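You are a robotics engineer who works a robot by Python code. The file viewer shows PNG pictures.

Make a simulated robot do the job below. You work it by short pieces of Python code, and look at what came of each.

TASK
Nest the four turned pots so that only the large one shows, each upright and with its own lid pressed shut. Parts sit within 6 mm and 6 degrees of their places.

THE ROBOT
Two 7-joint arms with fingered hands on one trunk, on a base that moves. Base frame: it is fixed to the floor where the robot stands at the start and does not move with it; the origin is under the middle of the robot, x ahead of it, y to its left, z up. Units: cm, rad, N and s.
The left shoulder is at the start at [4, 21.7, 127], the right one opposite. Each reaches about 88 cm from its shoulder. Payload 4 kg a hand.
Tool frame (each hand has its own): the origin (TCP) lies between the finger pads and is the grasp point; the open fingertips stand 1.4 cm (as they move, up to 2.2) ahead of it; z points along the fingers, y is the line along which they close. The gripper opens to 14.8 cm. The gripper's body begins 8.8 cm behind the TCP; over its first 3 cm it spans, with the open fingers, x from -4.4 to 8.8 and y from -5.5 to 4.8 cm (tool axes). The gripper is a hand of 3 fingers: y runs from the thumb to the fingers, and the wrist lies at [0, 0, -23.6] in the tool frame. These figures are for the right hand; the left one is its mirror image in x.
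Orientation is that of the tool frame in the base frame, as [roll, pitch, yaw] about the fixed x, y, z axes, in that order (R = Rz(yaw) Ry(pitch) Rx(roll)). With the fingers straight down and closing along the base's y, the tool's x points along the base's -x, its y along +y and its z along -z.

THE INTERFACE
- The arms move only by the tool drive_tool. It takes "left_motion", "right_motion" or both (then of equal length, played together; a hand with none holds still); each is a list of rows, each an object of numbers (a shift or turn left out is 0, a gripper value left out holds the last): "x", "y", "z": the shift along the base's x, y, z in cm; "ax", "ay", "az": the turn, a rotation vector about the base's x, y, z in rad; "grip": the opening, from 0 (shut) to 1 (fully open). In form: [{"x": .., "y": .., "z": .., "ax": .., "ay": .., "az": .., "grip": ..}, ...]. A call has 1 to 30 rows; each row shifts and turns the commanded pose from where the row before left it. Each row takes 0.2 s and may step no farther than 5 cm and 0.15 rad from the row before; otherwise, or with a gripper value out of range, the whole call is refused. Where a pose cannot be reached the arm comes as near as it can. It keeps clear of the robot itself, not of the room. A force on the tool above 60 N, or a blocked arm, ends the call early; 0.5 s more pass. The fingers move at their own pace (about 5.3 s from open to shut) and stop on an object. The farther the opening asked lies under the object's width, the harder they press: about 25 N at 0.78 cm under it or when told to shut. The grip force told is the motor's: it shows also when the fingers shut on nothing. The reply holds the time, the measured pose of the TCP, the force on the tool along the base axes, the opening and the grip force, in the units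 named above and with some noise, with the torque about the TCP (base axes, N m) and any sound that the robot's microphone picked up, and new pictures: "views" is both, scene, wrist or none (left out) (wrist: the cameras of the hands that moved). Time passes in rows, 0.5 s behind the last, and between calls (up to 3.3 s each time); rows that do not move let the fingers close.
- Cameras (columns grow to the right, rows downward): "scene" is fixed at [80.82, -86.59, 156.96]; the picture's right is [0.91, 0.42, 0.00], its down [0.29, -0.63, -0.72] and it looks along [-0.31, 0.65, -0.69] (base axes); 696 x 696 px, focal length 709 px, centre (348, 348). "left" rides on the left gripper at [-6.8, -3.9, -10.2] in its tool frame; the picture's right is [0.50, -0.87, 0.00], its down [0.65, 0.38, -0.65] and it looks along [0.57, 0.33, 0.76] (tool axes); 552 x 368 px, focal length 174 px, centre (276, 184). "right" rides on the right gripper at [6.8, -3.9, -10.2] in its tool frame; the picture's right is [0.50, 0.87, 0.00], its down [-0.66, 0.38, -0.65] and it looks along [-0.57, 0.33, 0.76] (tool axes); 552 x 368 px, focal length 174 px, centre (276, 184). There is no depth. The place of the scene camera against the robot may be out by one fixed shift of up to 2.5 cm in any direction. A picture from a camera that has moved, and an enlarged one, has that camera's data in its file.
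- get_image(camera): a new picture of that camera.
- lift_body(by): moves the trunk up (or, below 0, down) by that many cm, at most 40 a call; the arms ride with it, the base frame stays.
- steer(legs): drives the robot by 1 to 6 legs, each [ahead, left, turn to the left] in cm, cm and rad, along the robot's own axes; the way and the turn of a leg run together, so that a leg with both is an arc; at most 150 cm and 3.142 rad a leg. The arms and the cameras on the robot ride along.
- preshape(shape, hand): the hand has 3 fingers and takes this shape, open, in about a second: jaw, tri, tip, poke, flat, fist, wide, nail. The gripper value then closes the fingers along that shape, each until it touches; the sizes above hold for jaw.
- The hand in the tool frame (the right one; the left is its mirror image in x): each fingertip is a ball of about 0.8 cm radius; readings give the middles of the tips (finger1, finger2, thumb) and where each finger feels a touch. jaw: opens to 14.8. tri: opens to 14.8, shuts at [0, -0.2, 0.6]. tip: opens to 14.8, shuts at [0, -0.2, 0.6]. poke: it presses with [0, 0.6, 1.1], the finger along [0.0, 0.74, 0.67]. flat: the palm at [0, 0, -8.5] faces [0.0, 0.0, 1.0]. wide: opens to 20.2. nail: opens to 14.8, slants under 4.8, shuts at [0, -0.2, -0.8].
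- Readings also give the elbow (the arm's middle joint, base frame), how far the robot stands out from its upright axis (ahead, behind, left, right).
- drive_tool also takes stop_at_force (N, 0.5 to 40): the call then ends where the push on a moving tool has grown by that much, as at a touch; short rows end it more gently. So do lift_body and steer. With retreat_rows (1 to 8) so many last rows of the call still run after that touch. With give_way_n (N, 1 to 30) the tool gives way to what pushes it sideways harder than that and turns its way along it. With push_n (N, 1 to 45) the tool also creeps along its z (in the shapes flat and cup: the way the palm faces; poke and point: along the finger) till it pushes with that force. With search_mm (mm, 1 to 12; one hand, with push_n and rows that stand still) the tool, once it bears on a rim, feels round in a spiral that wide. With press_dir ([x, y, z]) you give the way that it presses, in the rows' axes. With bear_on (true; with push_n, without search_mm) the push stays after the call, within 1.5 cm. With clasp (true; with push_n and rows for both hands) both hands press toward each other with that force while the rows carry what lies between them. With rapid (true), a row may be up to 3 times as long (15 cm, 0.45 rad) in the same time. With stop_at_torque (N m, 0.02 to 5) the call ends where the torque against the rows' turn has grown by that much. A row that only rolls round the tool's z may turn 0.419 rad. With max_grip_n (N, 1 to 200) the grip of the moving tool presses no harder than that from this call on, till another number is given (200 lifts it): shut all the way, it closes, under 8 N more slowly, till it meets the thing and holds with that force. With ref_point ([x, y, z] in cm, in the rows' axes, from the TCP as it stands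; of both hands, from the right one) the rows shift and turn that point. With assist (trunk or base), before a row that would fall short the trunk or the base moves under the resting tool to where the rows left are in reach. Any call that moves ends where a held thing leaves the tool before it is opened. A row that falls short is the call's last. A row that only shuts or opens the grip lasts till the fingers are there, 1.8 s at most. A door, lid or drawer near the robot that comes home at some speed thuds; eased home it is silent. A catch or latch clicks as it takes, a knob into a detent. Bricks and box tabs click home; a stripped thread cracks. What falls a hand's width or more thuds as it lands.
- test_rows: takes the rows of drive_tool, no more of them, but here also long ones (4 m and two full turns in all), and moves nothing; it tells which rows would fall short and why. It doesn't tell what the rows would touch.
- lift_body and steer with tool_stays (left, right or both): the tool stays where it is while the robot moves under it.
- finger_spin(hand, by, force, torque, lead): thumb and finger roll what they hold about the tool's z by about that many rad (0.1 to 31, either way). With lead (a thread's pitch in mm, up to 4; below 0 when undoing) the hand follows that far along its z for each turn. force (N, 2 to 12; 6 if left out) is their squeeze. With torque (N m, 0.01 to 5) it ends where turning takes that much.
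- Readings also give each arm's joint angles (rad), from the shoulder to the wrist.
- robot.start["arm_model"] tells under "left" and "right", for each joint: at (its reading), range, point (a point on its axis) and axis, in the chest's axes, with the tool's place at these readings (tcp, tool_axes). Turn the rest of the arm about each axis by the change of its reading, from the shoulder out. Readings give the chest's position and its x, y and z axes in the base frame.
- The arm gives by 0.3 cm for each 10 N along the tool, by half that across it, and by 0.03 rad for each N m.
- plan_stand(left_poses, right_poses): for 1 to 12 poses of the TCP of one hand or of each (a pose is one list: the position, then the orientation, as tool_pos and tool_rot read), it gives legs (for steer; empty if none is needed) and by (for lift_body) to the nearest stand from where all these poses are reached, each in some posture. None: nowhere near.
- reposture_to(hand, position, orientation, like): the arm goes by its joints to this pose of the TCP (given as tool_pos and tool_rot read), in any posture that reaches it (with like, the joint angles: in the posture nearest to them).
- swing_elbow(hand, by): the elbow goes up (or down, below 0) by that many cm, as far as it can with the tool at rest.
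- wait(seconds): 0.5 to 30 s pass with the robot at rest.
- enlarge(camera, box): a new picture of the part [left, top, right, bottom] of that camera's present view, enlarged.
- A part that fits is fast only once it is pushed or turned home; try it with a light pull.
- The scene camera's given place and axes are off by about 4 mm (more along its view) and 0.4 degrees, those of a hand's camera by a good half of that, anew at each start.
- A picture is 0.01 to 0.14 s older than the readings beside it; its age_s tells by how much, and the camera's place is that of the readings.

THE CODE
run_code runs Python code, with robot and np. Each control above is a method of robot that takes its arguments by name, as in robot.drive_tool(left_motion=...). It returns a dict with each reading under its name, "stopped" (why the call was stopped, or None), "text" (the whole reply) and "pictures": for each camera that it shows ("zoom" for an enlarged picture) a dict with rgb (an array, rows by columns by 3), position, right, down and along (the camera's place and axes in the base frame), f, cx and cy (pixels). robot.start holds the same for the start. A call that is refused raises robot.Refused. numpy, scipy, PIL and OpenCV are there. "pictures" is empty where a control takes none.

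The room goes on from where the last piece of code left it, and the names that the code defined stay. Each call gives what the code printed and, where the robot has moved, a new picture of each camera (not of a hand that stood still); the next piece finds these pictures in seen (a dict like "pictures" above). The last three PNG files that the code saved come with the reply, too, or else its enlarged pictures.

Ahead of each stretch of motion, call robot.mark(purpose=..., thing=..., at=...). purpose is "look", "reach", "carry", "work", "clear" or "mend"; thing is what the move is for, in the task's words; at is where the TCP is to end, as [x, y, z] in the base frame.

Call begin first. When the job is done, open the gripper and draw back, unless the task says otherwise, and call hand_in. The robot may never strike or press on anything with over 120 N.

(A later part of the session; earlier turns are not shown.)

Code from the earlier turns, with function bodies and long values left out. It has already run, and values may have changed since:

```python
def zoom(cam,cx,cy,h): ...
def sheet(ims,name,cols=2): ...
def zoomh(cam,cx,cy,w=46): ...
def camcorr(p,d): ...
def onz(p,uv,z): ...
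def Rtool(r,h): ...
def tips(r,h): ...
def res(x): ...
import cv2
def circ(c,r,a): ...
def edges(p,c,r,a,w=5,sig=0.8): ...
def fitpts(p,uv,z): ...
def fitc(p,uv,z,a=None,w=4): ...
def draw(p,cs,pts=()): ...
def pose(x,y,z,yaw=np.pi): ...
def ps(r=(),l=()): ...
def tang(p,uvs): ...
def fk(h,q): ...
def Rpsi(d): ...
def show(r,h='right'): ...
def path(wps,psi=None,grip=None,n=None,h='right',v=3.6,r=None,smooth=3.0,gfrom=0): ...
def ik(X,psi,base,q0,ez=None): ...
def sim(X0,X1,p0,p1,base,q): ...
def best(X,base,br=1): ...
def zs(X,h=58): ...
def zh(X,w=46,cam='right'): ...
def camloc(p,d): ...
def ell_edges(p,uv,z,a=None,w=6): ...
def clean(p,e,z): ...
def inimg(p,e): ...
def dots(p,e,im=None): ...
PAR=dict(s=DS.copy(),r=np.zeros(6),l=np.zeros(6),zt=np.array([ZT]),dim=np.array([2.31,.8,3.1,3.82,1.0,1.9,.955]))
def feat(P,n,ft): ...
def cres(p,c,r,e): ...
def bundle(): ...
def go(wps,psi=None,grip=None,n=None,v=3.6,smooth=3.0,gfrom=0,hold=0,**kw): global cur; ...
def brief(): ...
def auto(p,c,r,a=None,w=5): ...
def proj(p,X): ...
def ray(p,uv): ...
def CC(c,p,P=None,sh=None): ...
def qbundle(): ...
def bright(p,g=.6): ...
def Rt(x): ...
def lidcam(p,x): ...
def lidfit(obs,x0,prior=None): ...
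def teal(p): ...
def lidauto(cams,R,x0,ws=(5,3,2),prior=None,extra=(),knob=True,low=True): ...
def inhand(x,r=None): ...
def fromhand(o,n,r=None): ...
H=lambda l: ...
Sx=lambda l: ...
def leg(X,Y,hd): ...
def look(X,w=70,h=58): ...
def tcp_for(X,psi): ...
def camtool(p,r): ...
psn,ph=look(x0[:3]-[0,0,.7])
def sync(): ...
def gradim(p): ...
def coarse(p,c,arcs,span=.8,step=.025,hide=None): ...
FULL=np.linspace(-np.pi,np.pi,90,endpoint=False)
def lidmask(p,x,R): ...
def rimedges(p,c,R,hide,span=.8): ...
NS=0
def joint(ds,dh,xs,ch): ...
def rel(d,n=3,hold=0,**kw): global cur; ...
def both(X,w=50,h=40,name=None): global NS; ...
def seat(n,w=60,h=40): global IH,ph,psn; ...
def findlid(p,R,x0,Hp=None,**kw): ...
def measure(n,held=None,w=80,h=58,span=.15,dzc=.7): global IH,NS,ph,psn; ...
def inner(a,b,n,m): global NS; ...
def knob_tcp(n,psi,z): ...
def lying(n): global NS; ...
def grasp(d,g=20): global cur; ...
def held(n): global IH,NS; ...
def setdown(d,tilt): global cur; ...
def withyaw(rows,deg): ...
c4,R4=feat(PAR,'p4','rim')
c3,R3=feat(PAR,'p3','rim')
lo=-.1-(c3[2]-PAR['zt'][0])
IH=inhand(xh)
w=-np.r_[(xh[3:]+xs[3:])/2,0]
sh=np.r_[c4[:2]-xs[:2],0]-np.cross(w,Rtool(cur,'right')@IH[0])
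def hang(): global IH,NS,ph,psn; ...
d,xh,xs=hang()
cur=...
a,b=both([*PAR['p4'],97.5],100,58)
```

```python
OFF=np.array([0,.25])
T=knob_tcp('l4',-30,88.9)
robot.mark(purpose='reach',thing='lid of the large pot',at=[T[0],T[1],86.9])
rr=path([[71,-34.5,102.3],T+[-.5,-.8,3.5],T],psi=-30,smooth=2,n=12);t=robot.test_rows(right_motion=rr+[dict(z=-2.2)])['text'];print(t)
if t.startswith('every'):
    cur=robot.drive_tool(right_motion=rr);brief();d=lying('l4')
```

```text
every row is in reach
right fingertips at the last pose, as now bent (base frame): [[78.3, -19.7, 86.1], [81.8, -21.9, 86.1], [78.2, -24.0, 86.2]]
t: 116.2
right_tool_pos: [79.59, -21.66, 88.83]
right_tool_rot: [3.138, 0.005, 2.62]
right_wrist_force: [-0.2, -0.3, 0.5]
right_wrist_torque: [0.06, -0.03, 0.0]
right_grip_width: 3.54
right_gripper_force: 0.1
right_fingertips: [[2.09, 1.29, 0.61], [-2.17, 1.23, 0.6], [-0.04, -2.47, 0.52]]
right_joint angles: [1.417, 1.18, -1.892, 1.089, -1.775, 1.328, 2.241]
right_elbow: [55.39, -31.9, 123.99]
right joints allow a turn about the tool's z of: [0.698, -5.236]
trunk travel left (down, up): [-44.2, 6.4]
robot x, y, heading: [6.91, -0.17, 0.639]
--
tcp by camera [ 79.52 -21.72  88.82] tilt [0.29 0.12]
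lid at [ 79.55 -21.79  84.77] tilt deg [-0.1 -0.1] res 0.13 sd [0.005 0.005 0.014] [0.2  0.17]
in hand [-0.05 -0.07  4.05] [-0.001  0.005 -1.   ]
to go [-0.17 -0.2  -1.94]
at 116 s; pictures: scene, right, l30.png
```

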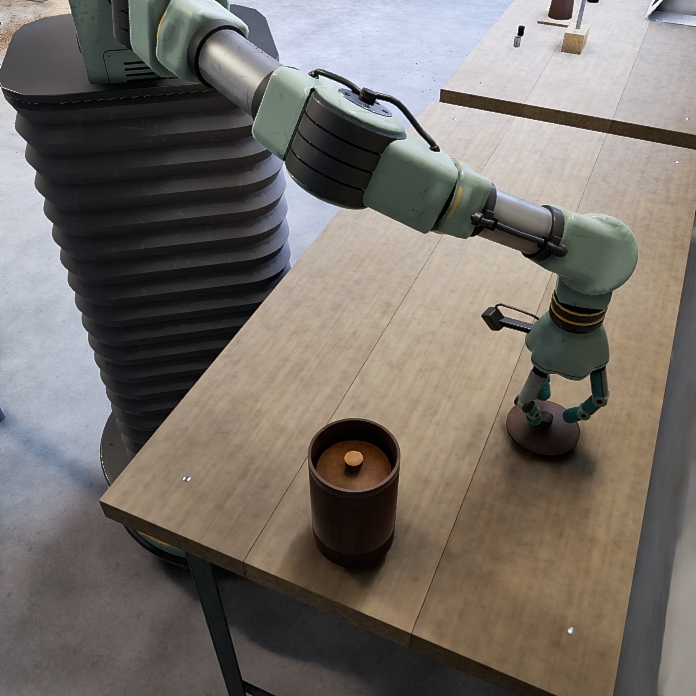

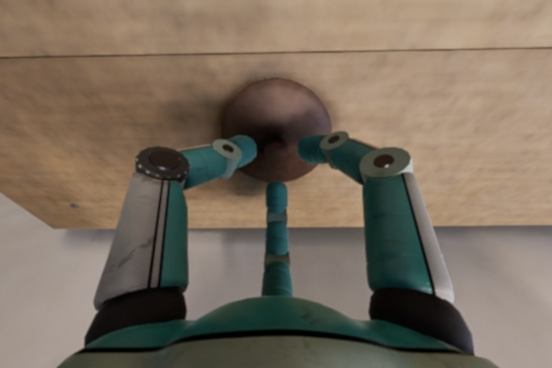

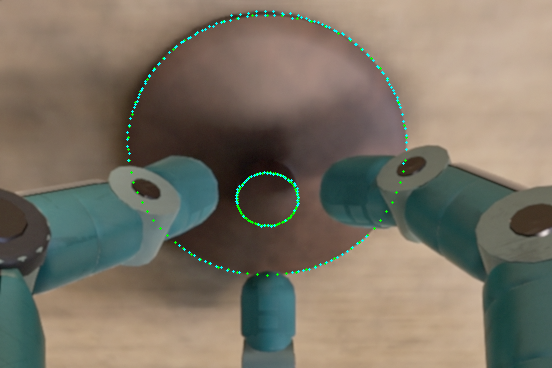

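```python
grasp(d+[0,0,.05]);x=held('l4')
if cur['stopped'] is None and 1.2<cur['right_grip_width']<2 and np.hypot(*x[3:])<.07:
    T=tcp_for([*(PAR['p4']-OFF),98.43+1.7],-30)
    robot.mark(purpose='carry',thing='lid of the large pot',at=[T[0],T[1],T[2]-1.4])
    P0=np.array(cur['right_tool_pos']);go([P0+[0,0,3],[71.5,-33.5,T[2]+2],T+[.6,.9,2],T],psi=-30,smooth=1.8,n=15)
    d,xh,xs=measure('p4',w=125,h=58)
```

```text
t: 119.1
right_tool_pos: [79.26, -22.08, 87.04]
right_tool_rot: [3.138, 0.005, 2.62]
right_wrist_force: [0.1, -0.6, 0.6]
right_mean force: [0.03, -0.09, 0.07]
right_wrist_torque: [0.01, -0.03, 0.0]
right_grip_width: 1.54
right_gripper_force: 14.1
right_fingertips: [[1.29, 0.66, 0.58], [-1.4, 0.73, 0.55], [-0.02, -1.34, 0.47]]
right_touch: [[0.93, 0.47, 0.47], [-0.95, 0.5, 0.47], [-0.02, -0.86, 0.47]]
right_joint angles: [1.367, 1.169, -1.881, 1.068, -1.749, 1.281, 2.241]
right_elbow: [55.12, -31.88, 123.14]
right joints allow a turn about the tool's z of: [0.698, -5.236]
trunk travel left (down, up): [-44.2, 6.4]
robot x, y, heading: [6.91, -0.17, 0.639]
--
tcp by camera [ 79.26 -22.15  87.01] tilt [0.22 0.11]
lid at [ 79.5  -22.08  84.82] tilt deg [-0.9  0.5] res 0.18 sd [0.005 0.004 0.012] [0.2  0.15]
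in hand [-0.17  0.17  2.19] [-0.003  0.022 -1.   ]
t: 122.7
right_tool_pos: [63.13, -45.73, 102.32]
right_tool_rot: [-3.139, 0.0, 2.619]
right_wrist_force: [0.1, -0.3, -0.2]
right_wrist_torque: [-0.03, -0.04, -0.01]
right_grip_width: 1.44
right_gripper_force: 14.1
right_fingertips: [[1.41, 0.7, 0.58], [-1.21, 0.81, 0.6], [0.0, -1.18, 0.48]]
right_touch: [[0.88, 0.54, 0.59], [-0.87, 0.55, 0.65], [-0.08, -0.67, 0.49]]
right_joint angles: [1.824, 1.958, -1.721, 1.567, -2.344, 2.028, 1.665]
right_elbow: [35.29, -49.96, 124.24]
right joints allow a turn about the tool's z of: [1.571, -4.887]
trunk travel left (down, up): [-44.2, 6.4]
robot x, y, heading: [6.91, -0.17, 0.639]
--
tcp by camera [ 63.1  -45.76 102.24] tilt [-0.   -0.06]
lid at [ 63.34 -45.67 100.01] tilt deg [-1.8  1. ] res 0.22 sd [0.006 0.006 0.015] [0.28 0.19]
in hand [-0.16  0.2   2.23] [-0.     0.036 -0.999]
lid at [ 63.34 -45.32 100.01] tilt deg [-2.1  1.1] res 0.08 sd [0.004 0.003 0.001] [0.07 0.1 ]
rim scene [ 63.38 -45.48  98.43] res 0.39 0.23 scene-hand [-0.01  0.35]
scene [ 0.05 -0.16 -1.57] hand [ 0.05 -0.1  -1.57] joint [ 0.04 -0.14 -1.61] [ 0.07 -0.1  -1.61]
at 123 s; pictures: scene, right, m31.png
```

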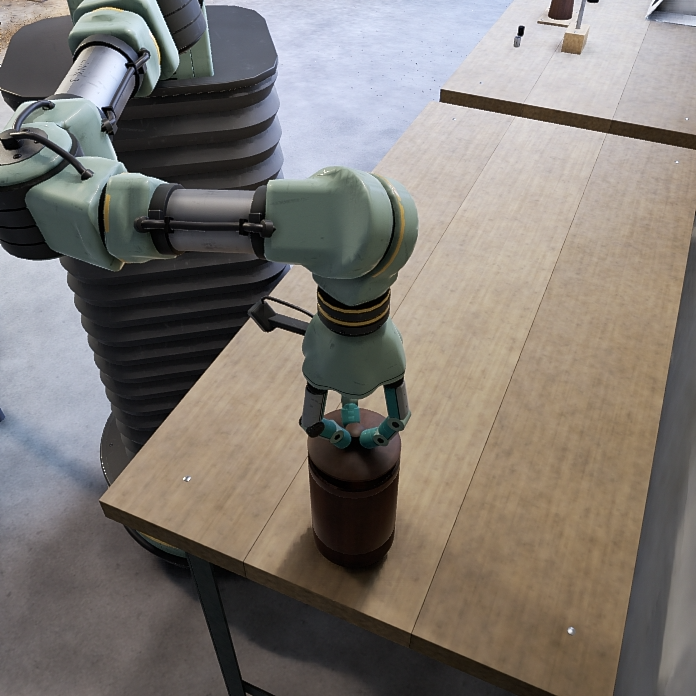

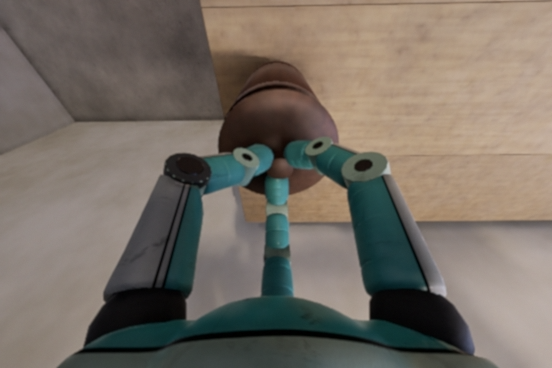

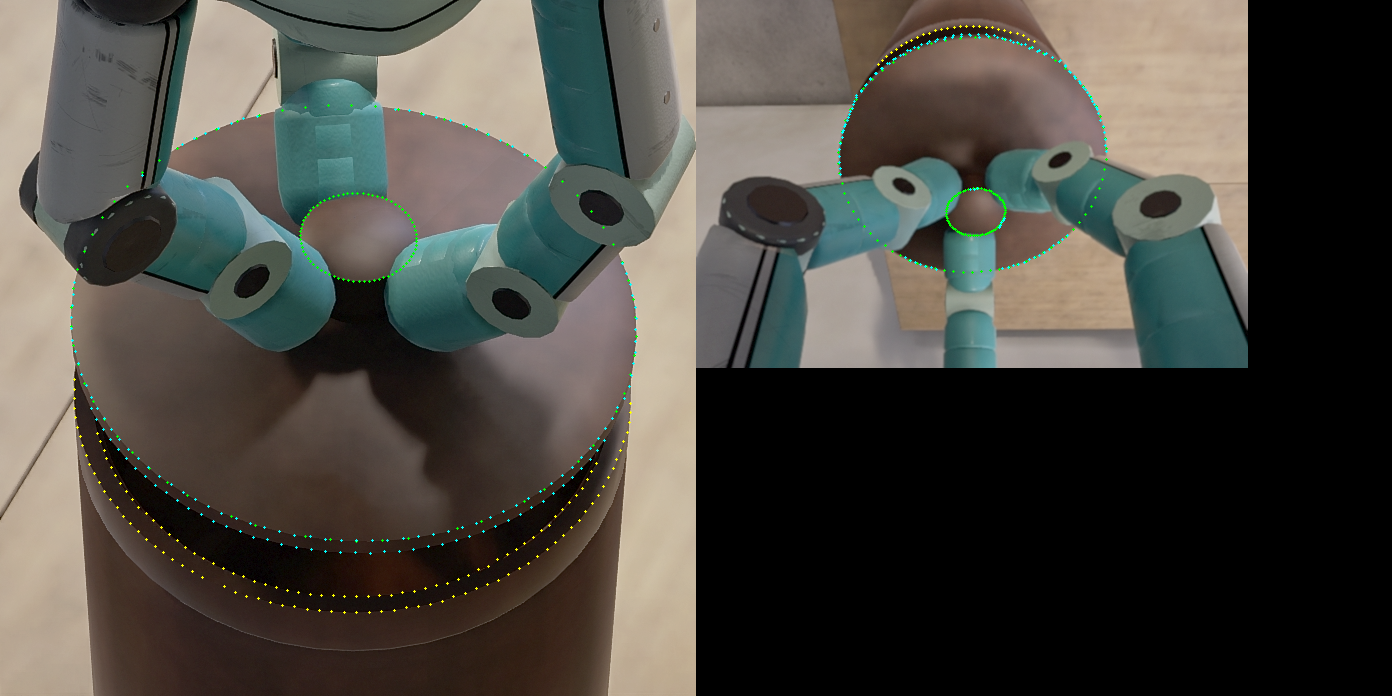

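```python
robot.mark(purpose='work',thing='lid of the large pot',at=[63.15,-45.95,100.9])
w=-np.r_[(xh[3:]+xs[3:])/2,0]*.92;sh=np.r_[d[:2],0]-np.cross(w,Rtool(cur,'right')@IH[0])
rel([sh[0],sh[1],-.35,w[0],w[1]],2)
d,xh,xs=measure('p4',w=125,h=58)
if np.hypot(*d[:2])<.2 and np.hypot(*xs[3:])<.02:
    setdown(d*[.8,.8,1],(xh[3:]+xs[3:])/2*.7);xh,xs=seat('p4',125,58)
```

```text
t: 123.5
right_tool_pos: [63.17, -45.99, 101.95]
right_tool_rot: [3.11, 0.003, 2.621]
right_wrist_force: [0.2, 0.0, -1.3]
right_wrist_torque: [-0.01, 0.01, 0.0]
right_grip_width: 1.45
right_gripper_force: 14.0
right_fingertips: [[1.33, 0.7, 0.6], [-1.21, 0.81, 0.6], [0.0, -1.18, 0.48]]
right_touch: [[0.88, 0.61, 0.59], [-0.97, 0.61, 0.59], [-0.02, -0.72, 0.5]]
right_joint angles: [1.847, 1.977, -1.735, 1.56, -2.32, 1.998, 1.656]
right_elbow: [34.76, -49.62, 123.33]
right joints allow a turn about the tool's z of: [1.571, -4.887]
trunk travel left (down, up): [-44.2, 6.4]
robot x, y, heading: [6.91, -0.17, 0.639]
--
tcp by camera [ 63.02 -45.93 101.95] tilt [1.03 1.68]
lid at [ 63.3  -45.76  99.73] tilt deg [-0.2  0.1] res 0.25 sd [0.006 0.006 0.015] [0.25 0.19]
in hand [-0.16  0.21  2.23] [-0.     0.038 -0.999]
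lid at [ 63.41 -45.53  99.73] tilt deg [-0.5  0.1] res 0.09 sd [0.004 0.004 0.   ] [0.08 0.1 ]
rim scene [ 63.38 -45.48  98.43] res 0.27 0.8 scene-hand [0.11 0.23]
scene [-0.02  0.05 -1.3 ] hand [-0.19  0.01 -1.3 ] joint [-0.05  0.12 -1.39] [-0.13  0.02 -1.39]
t: 126.3
right_tool_pos: [63.2, -45.8, 101.05]
right_tool_rot: [3.105, 0.001, 2.621]
right_wrist_force: [0.0, -1.7, 0.0]
right_wrist_torque: [-0.03, 0.0, 0.02]
right_grip_width: 1.53
right_gripper_force: 20.4
right_fingertips: [[1.24, 0.79, 0.52], [-1.29, 0.77, 0.51], [0.05, -1.23, 0.42]]
right_touch: [[0.92, 0.61, 0.5], [-0.94, 0.63, 0.51], [0.09, -0.71, 0.39]]
right_joint angles: [1.859, 1.981, -1.766, 1.56, -2.306, 1.965, 1.674]
right_elbow: [34.67, -49.71, 123.13]
right joints allow a turn about the tool's z of: [1.571, -4.887]
trunk travel left (down, up): [-44.3, 6.3]
robot x, y, heading: [6.91, -0.17, 0.639]
stopped in row 11 (right hand): the force on the tool changed by as much as was asked; the commanded pose now lies on the row's line, as far along as the tool got
--
tcp by camera [ 63.11 -45.86 101.09] tilt [1.11 1.69]
lid at [ 63.39 -45.7   98.96] tilt deg [-0.  0.] res 0.31 sd [0.007 0.006 0.016] [0.31 0.2 ]
in hand [-0.15  0.21  2.14] [-0.002  0.036 -0.999]
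lid at [ 63.36 -45.32  98.73] tilt deg [0.1 0. ] res 0.1 sd [0.004 0.004 0.001] [0.08 0.11]
gap if centred on the old place 0.21 rest [-0.04 -0.02]
at 126 s; pictures: scene, right, m32.png, b33.png
```

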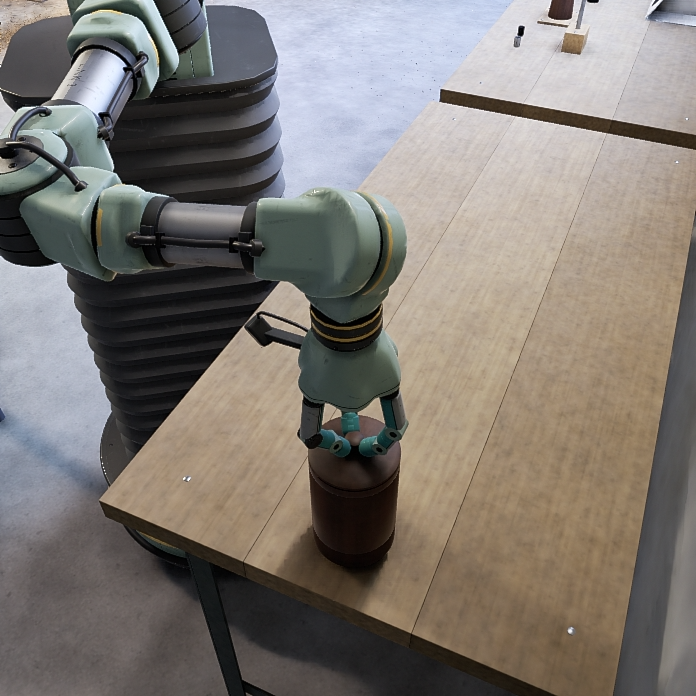

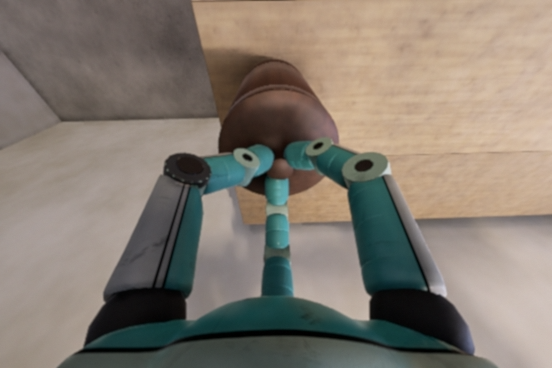

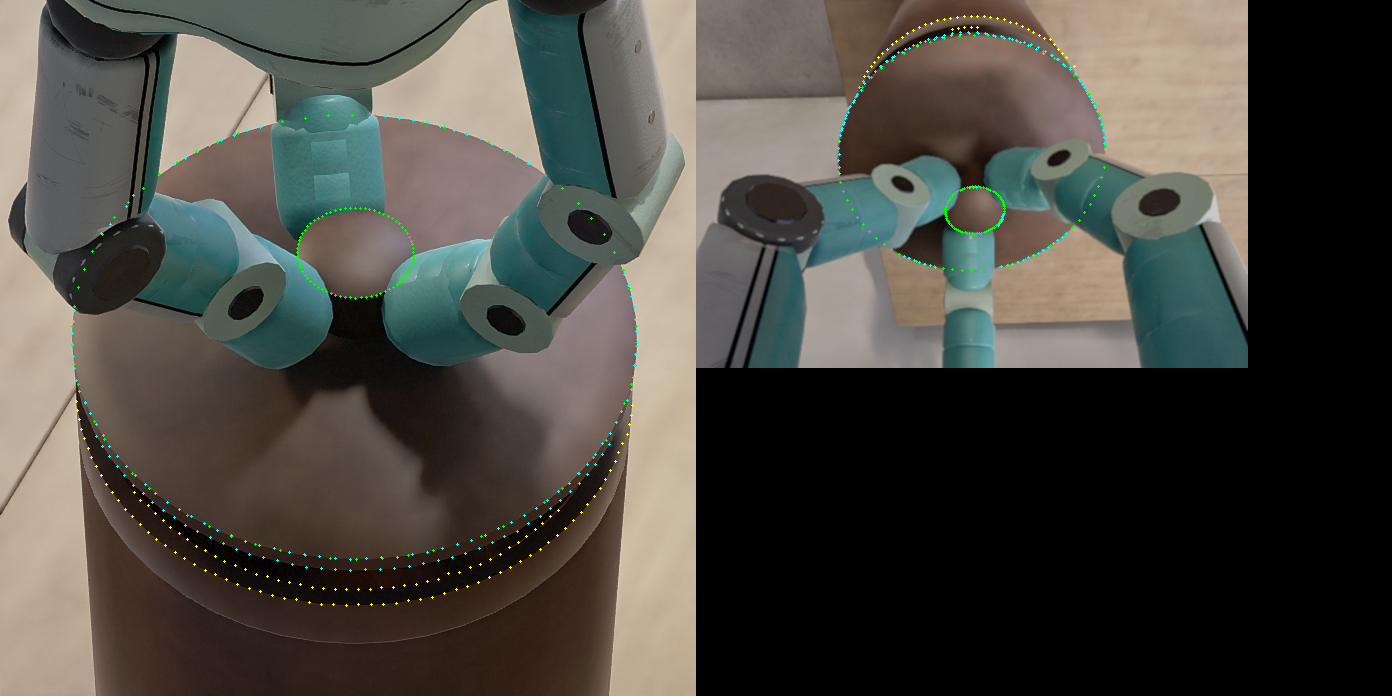

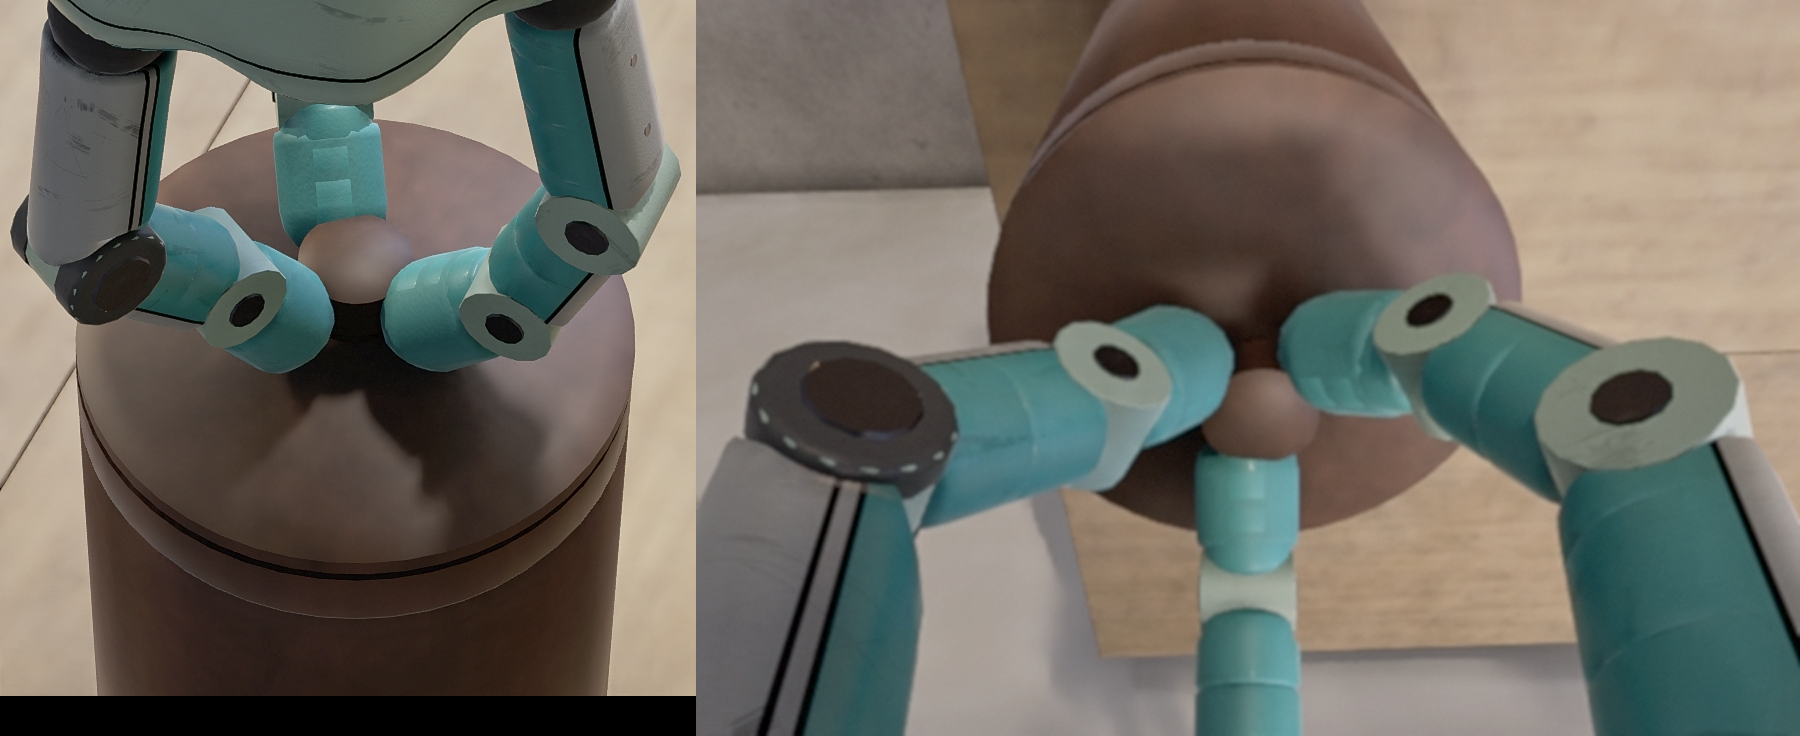

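```python
cur=robot.drive_tool(right_motion=[dict(x=0.)]*8,push_n=15,press_dir=[0,0,-1]);brief()
snap='snap' in cur['text']
xh,xs=seat('p4',125,58)
```

```text
t: 128.0
right_tool_pos: [63.14, -45.84, 100.76]
right_tool_rot: [3.103, 0.007, 2.62]
right_wrist_force: [0.6, -2.2, 12.4]
right_mean force: [-0.6, -1.48, 11.95]
right_wrist_torque: [0.02, 0.01, 0.01]
right_grip_width: 1.6
right_gripper_force: 19.5
right_fingertips: [[1.34, 0.67, 0.54], [-1.29, 0.77, 0.51], [0.05, -1.23, 0.42]]
right_touch: [[0.85, 0.6, 0.53], [-0.92, 0.62, 0.53], [0.06, -0.63, 0.45]]
right_joint angles: [1.862, 1.981, -1.78, 1.553, -2.297, 1.946, 1.679]
right_elbow: [34.69, -49.46, 123.23]
right joints allow a turn about the tool's z of: [1.571, -4.887]
trunk travel left (down, up): [-44.3, 6.3]
robot x, y, heading: [6.91, -0.17, 0.639]
heard: snap
--
tcp by camera [ 62.95 -45.86 100.82] tilt [1.41 1.62]
lid at [ 63.28 -45.67  98.76] tilt deg [-0.1 -0.1] res 0.18 sd [0.007 0.005 0.014] [0.23 0.19]
in hand [-0.18  0.25  2.08] [-0.005  0.038 -0.999]
lid at [ 63.39 -45.41  98.73] tilt deg [-0.1 -0. ] res 0.11 sd [0.004 0.004 0.001] [0.08 0.11]
gap if centred on the old place 0.085 rest [-0.04 -0.02]
at 128 s; pictures: scene, b34.png
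```

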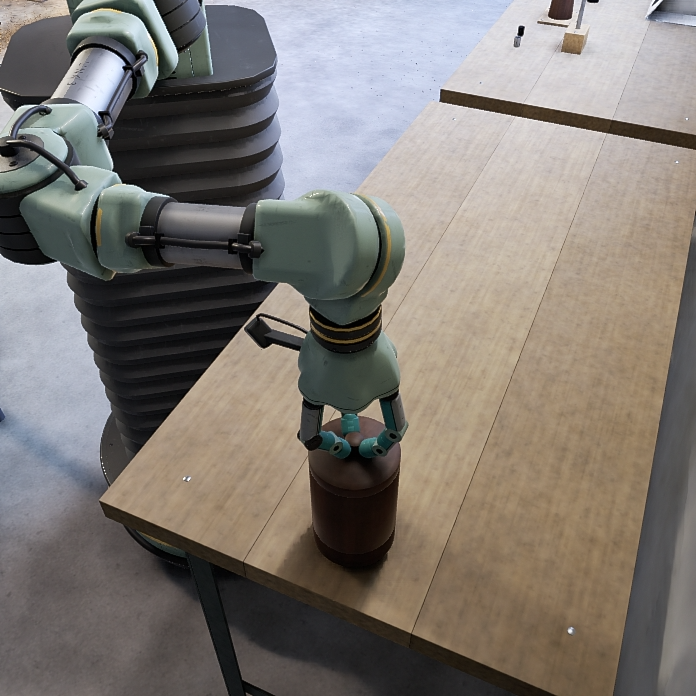

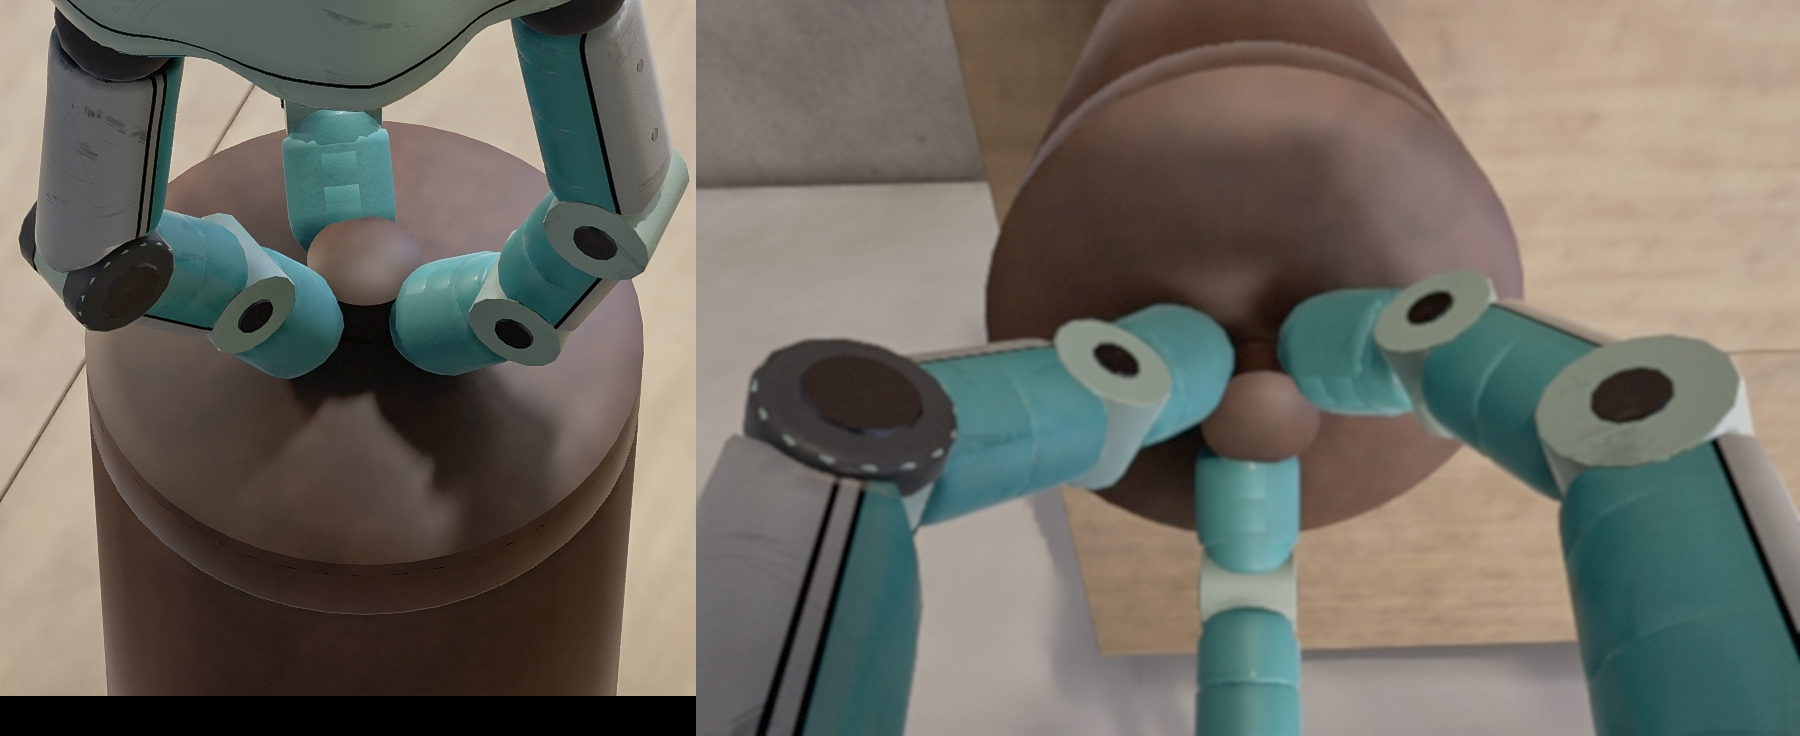

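```python
robot.mark(purpose='work',thing='lid of the large pot, light pull',at=[63.1,-45.85,101.0])
rel([0,0,.9],4,hold=3)
xh,xs=seat('p4',125,58)
```

```text
t: 129.5
right_tool_pos: [63.07, -45.88, 101.0]
right_tool_rot: [3.107, 0.001, 2.62]
right_wrist_force: [0.9, -0.9, -4.0]
right_mean force: [0.18, -0.14, -2.85]
right_wrist_torque: [-0.01, 0.01, 0.01]
right_grip_width: 1.48
right_gripper_force: 19.7
right_fingertips: [[1.31, 0.8, 0.6], [-1.29, 0.77, 0.51], [0.05, -1.23, 0.42]]
right_touch: [[0.94, 0.57, 0.63], [-0.83, 0.53, 0.45], [0.08, -0.6, 0.48]]
right_joint angles: [1.848, 1.979, -1.765, 1.56, -2.297, 1.957, 1.679]
right_elbow: [34.55, -49.8, 123.71]
right joints allow a turn about the tool's z of: [1.571, -4.887]
trunk travel left (down, up): [-44.2, 6.3]
robot x, y, heading: [6.91, -0.17, 0.639]
--
tcp by camera [ 63.09 -45.65 101.04] tilt [1.07 1.83]
lid at [ 63.43 -45.43  98.82] tilt deg [ 0.1 -0. ] res 0.19 sd [0.007 0.005 0.015] [0.25 0.19]
in hand [-0.19  0.28  2.24] [-0.001  0.036 -0.999]
lid at [ 63.42 -45.37  98.73] tilt deg [-0.2  0.1] res 0.17 sd [0.004 0.004 0.001] [0.08 0.11]
gap if centred on the old place 0.119 rest [-0.07 -0.03]
at 130 s; pictures: scene, b35.png
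```

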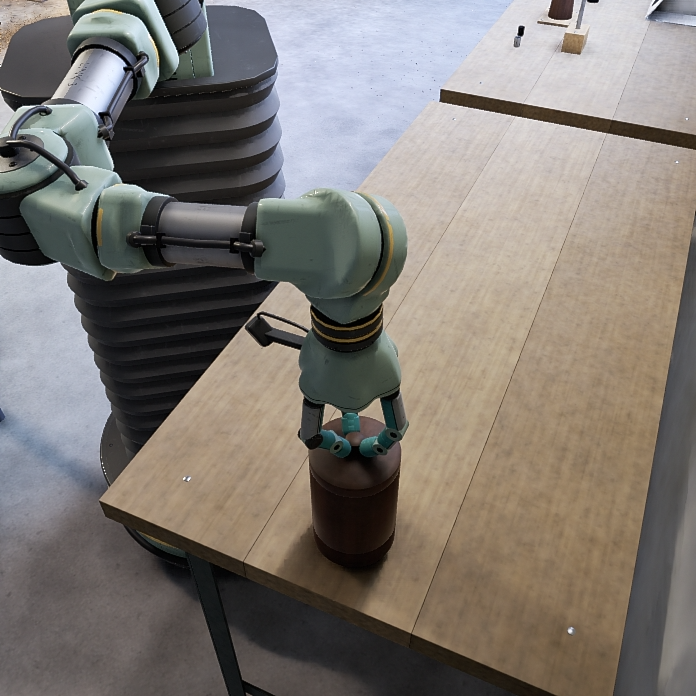

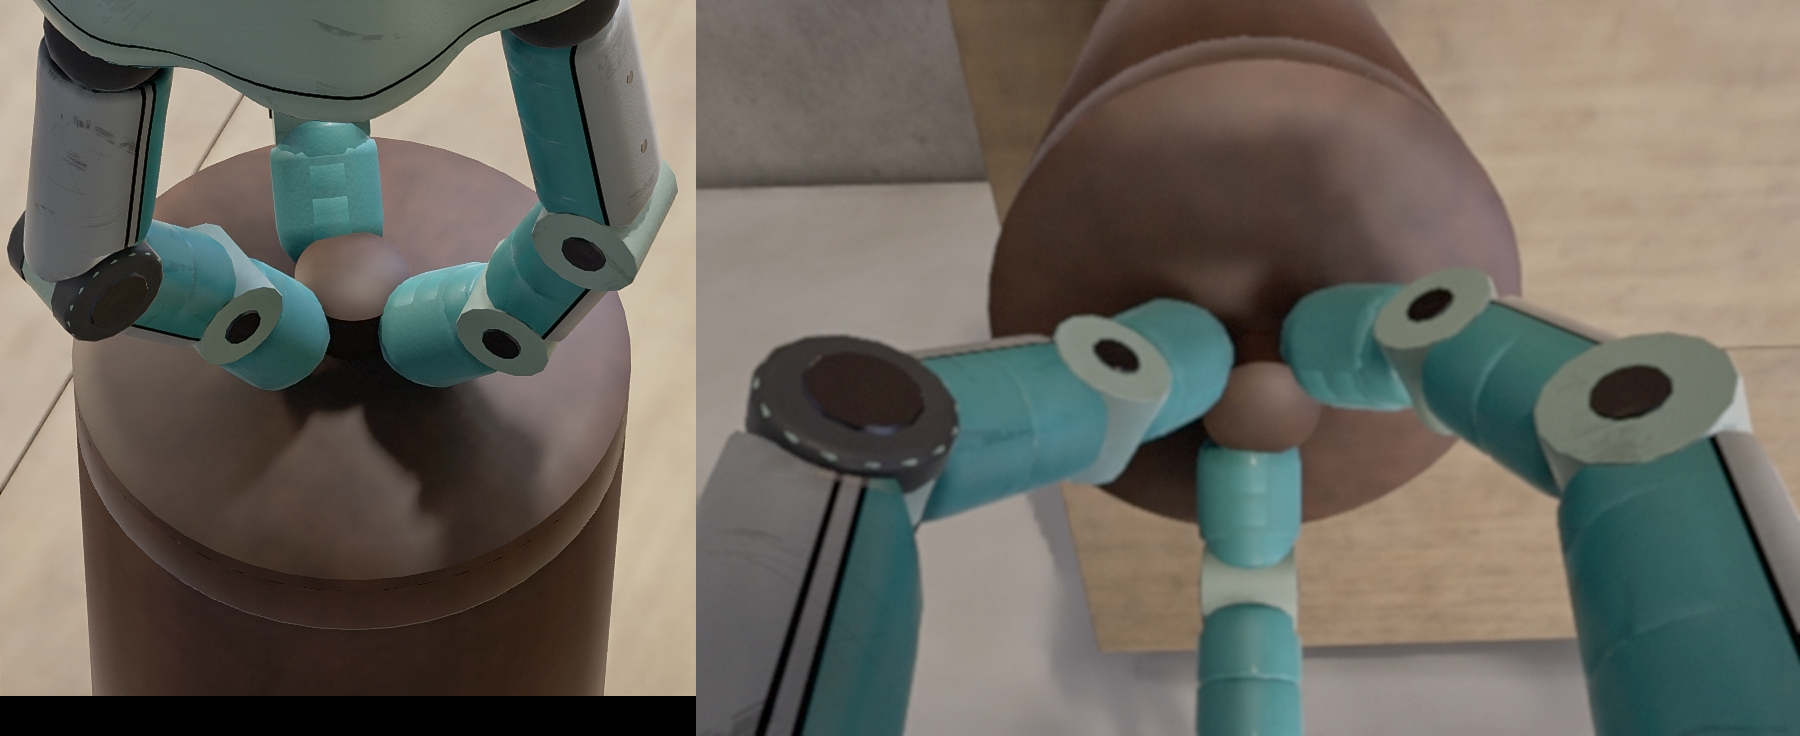

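```python
robot.mark(purpose='clear',thing='lid of the large pot',at=[53,-33,114])
P0=np.array(cur['right_tool_pos'])
rr=[dict(z=-.15),dict(x=0.),dict(grip=3/14.8)]+path([P0+[0,0,8],[53,-33,114]],grip=14.8,gfrom=2,n=14,smooth=2)
cur=robot.drive_tool(right_motion=rr);brief()
c,R=feat(PAR,'p4','rim');a=CC('s',zs(c-[0,0,6],90));b=CC('r',zh(c-[0,0,4],80))
x,ims=lidauto([a],R,np.r_[c+[0,0,.38],0,0],ws=(5,3,2),low=False,extra=[(-.1-(c[2]-PAR['zt'][0]),R)],prior=lambda x:(x[2:3]-c[2]-.38)/.001)
sheet([bright(a,.65),bright(b,.7)],'final.png')
```

```text
t: 134.2
right_tool_pos: [53.14, -33.29, 113.81]
right_tool_rot: [3.107, 0.003, 2.62]
right_wrist_force: [-0.6, 0.2, 0.2]
right_wrist_torque: [-0.01, 0.02, 0.01]
right_grip_width: 14.82
right_gripper_force: 0.0
right_fingertips: [[7.12, 4.11, 0.58], [-7.05, 4.07, 0.63], [0.07, -8.16, 0.57]]
right_joint angles: [1.655, 2.025, -1.232, 2.168, -2.29, 2.431, 1.974]
right_elbow: [32.39, -50.7, 127.3]
right joints allow a turn about the tool's z of: [1.222, -5.236]
trunk travel left (down, up): [-44.2, 6.3]
robot x, y, heading: [6.91, -0.17, 0.639]
--
lid at [ 63.42 -45.49  98.81] tilt deg [ 0.  -0.1] res 0.1 sd [0.006 0.006 0.001] [0.04 0.05]
at 134 s; pictures: scene, right, final.png
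```

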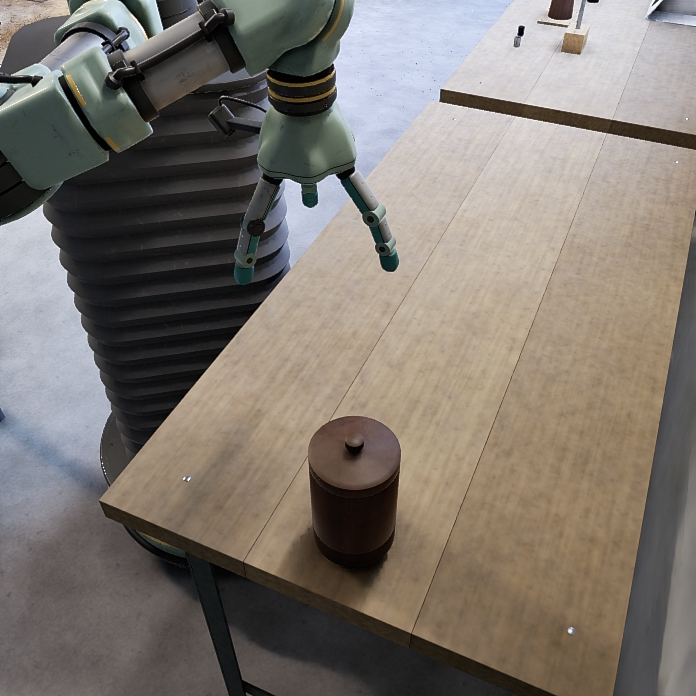

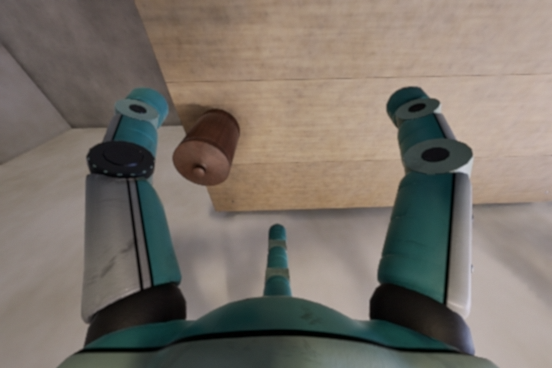

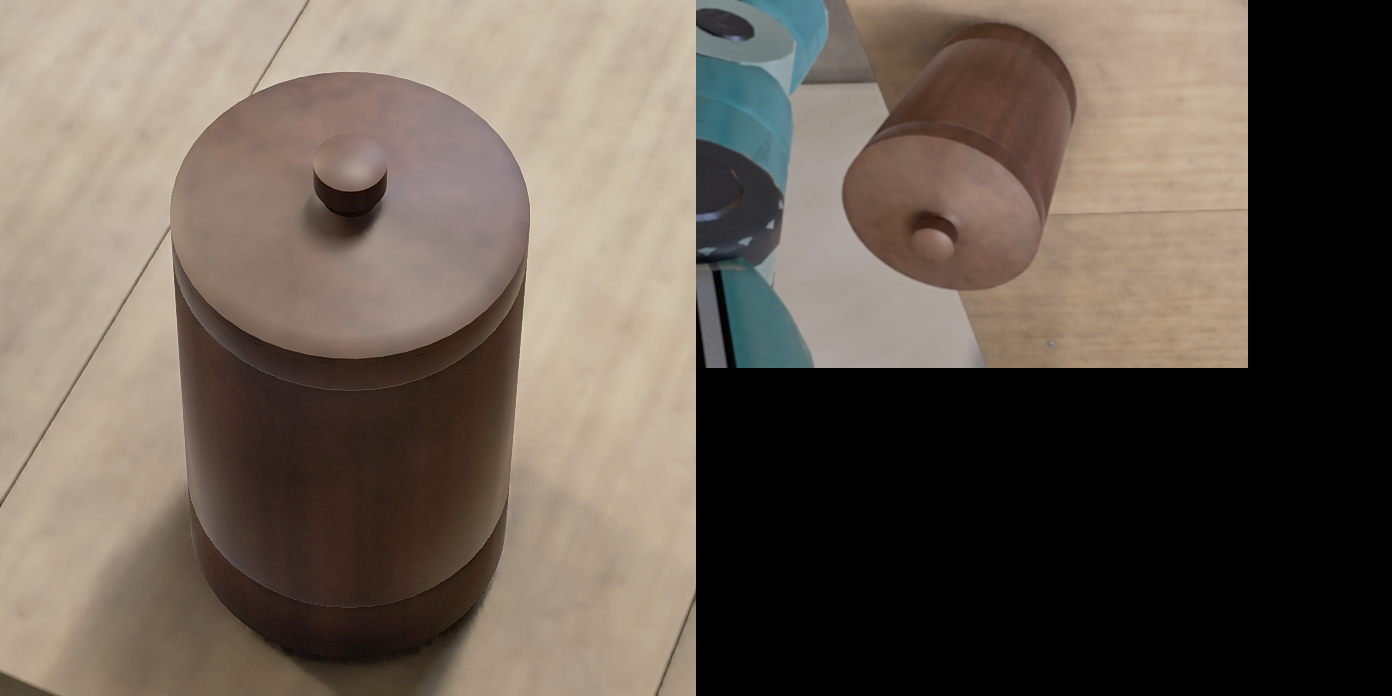

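Request:
hand_in()

```text
Handed in.
```

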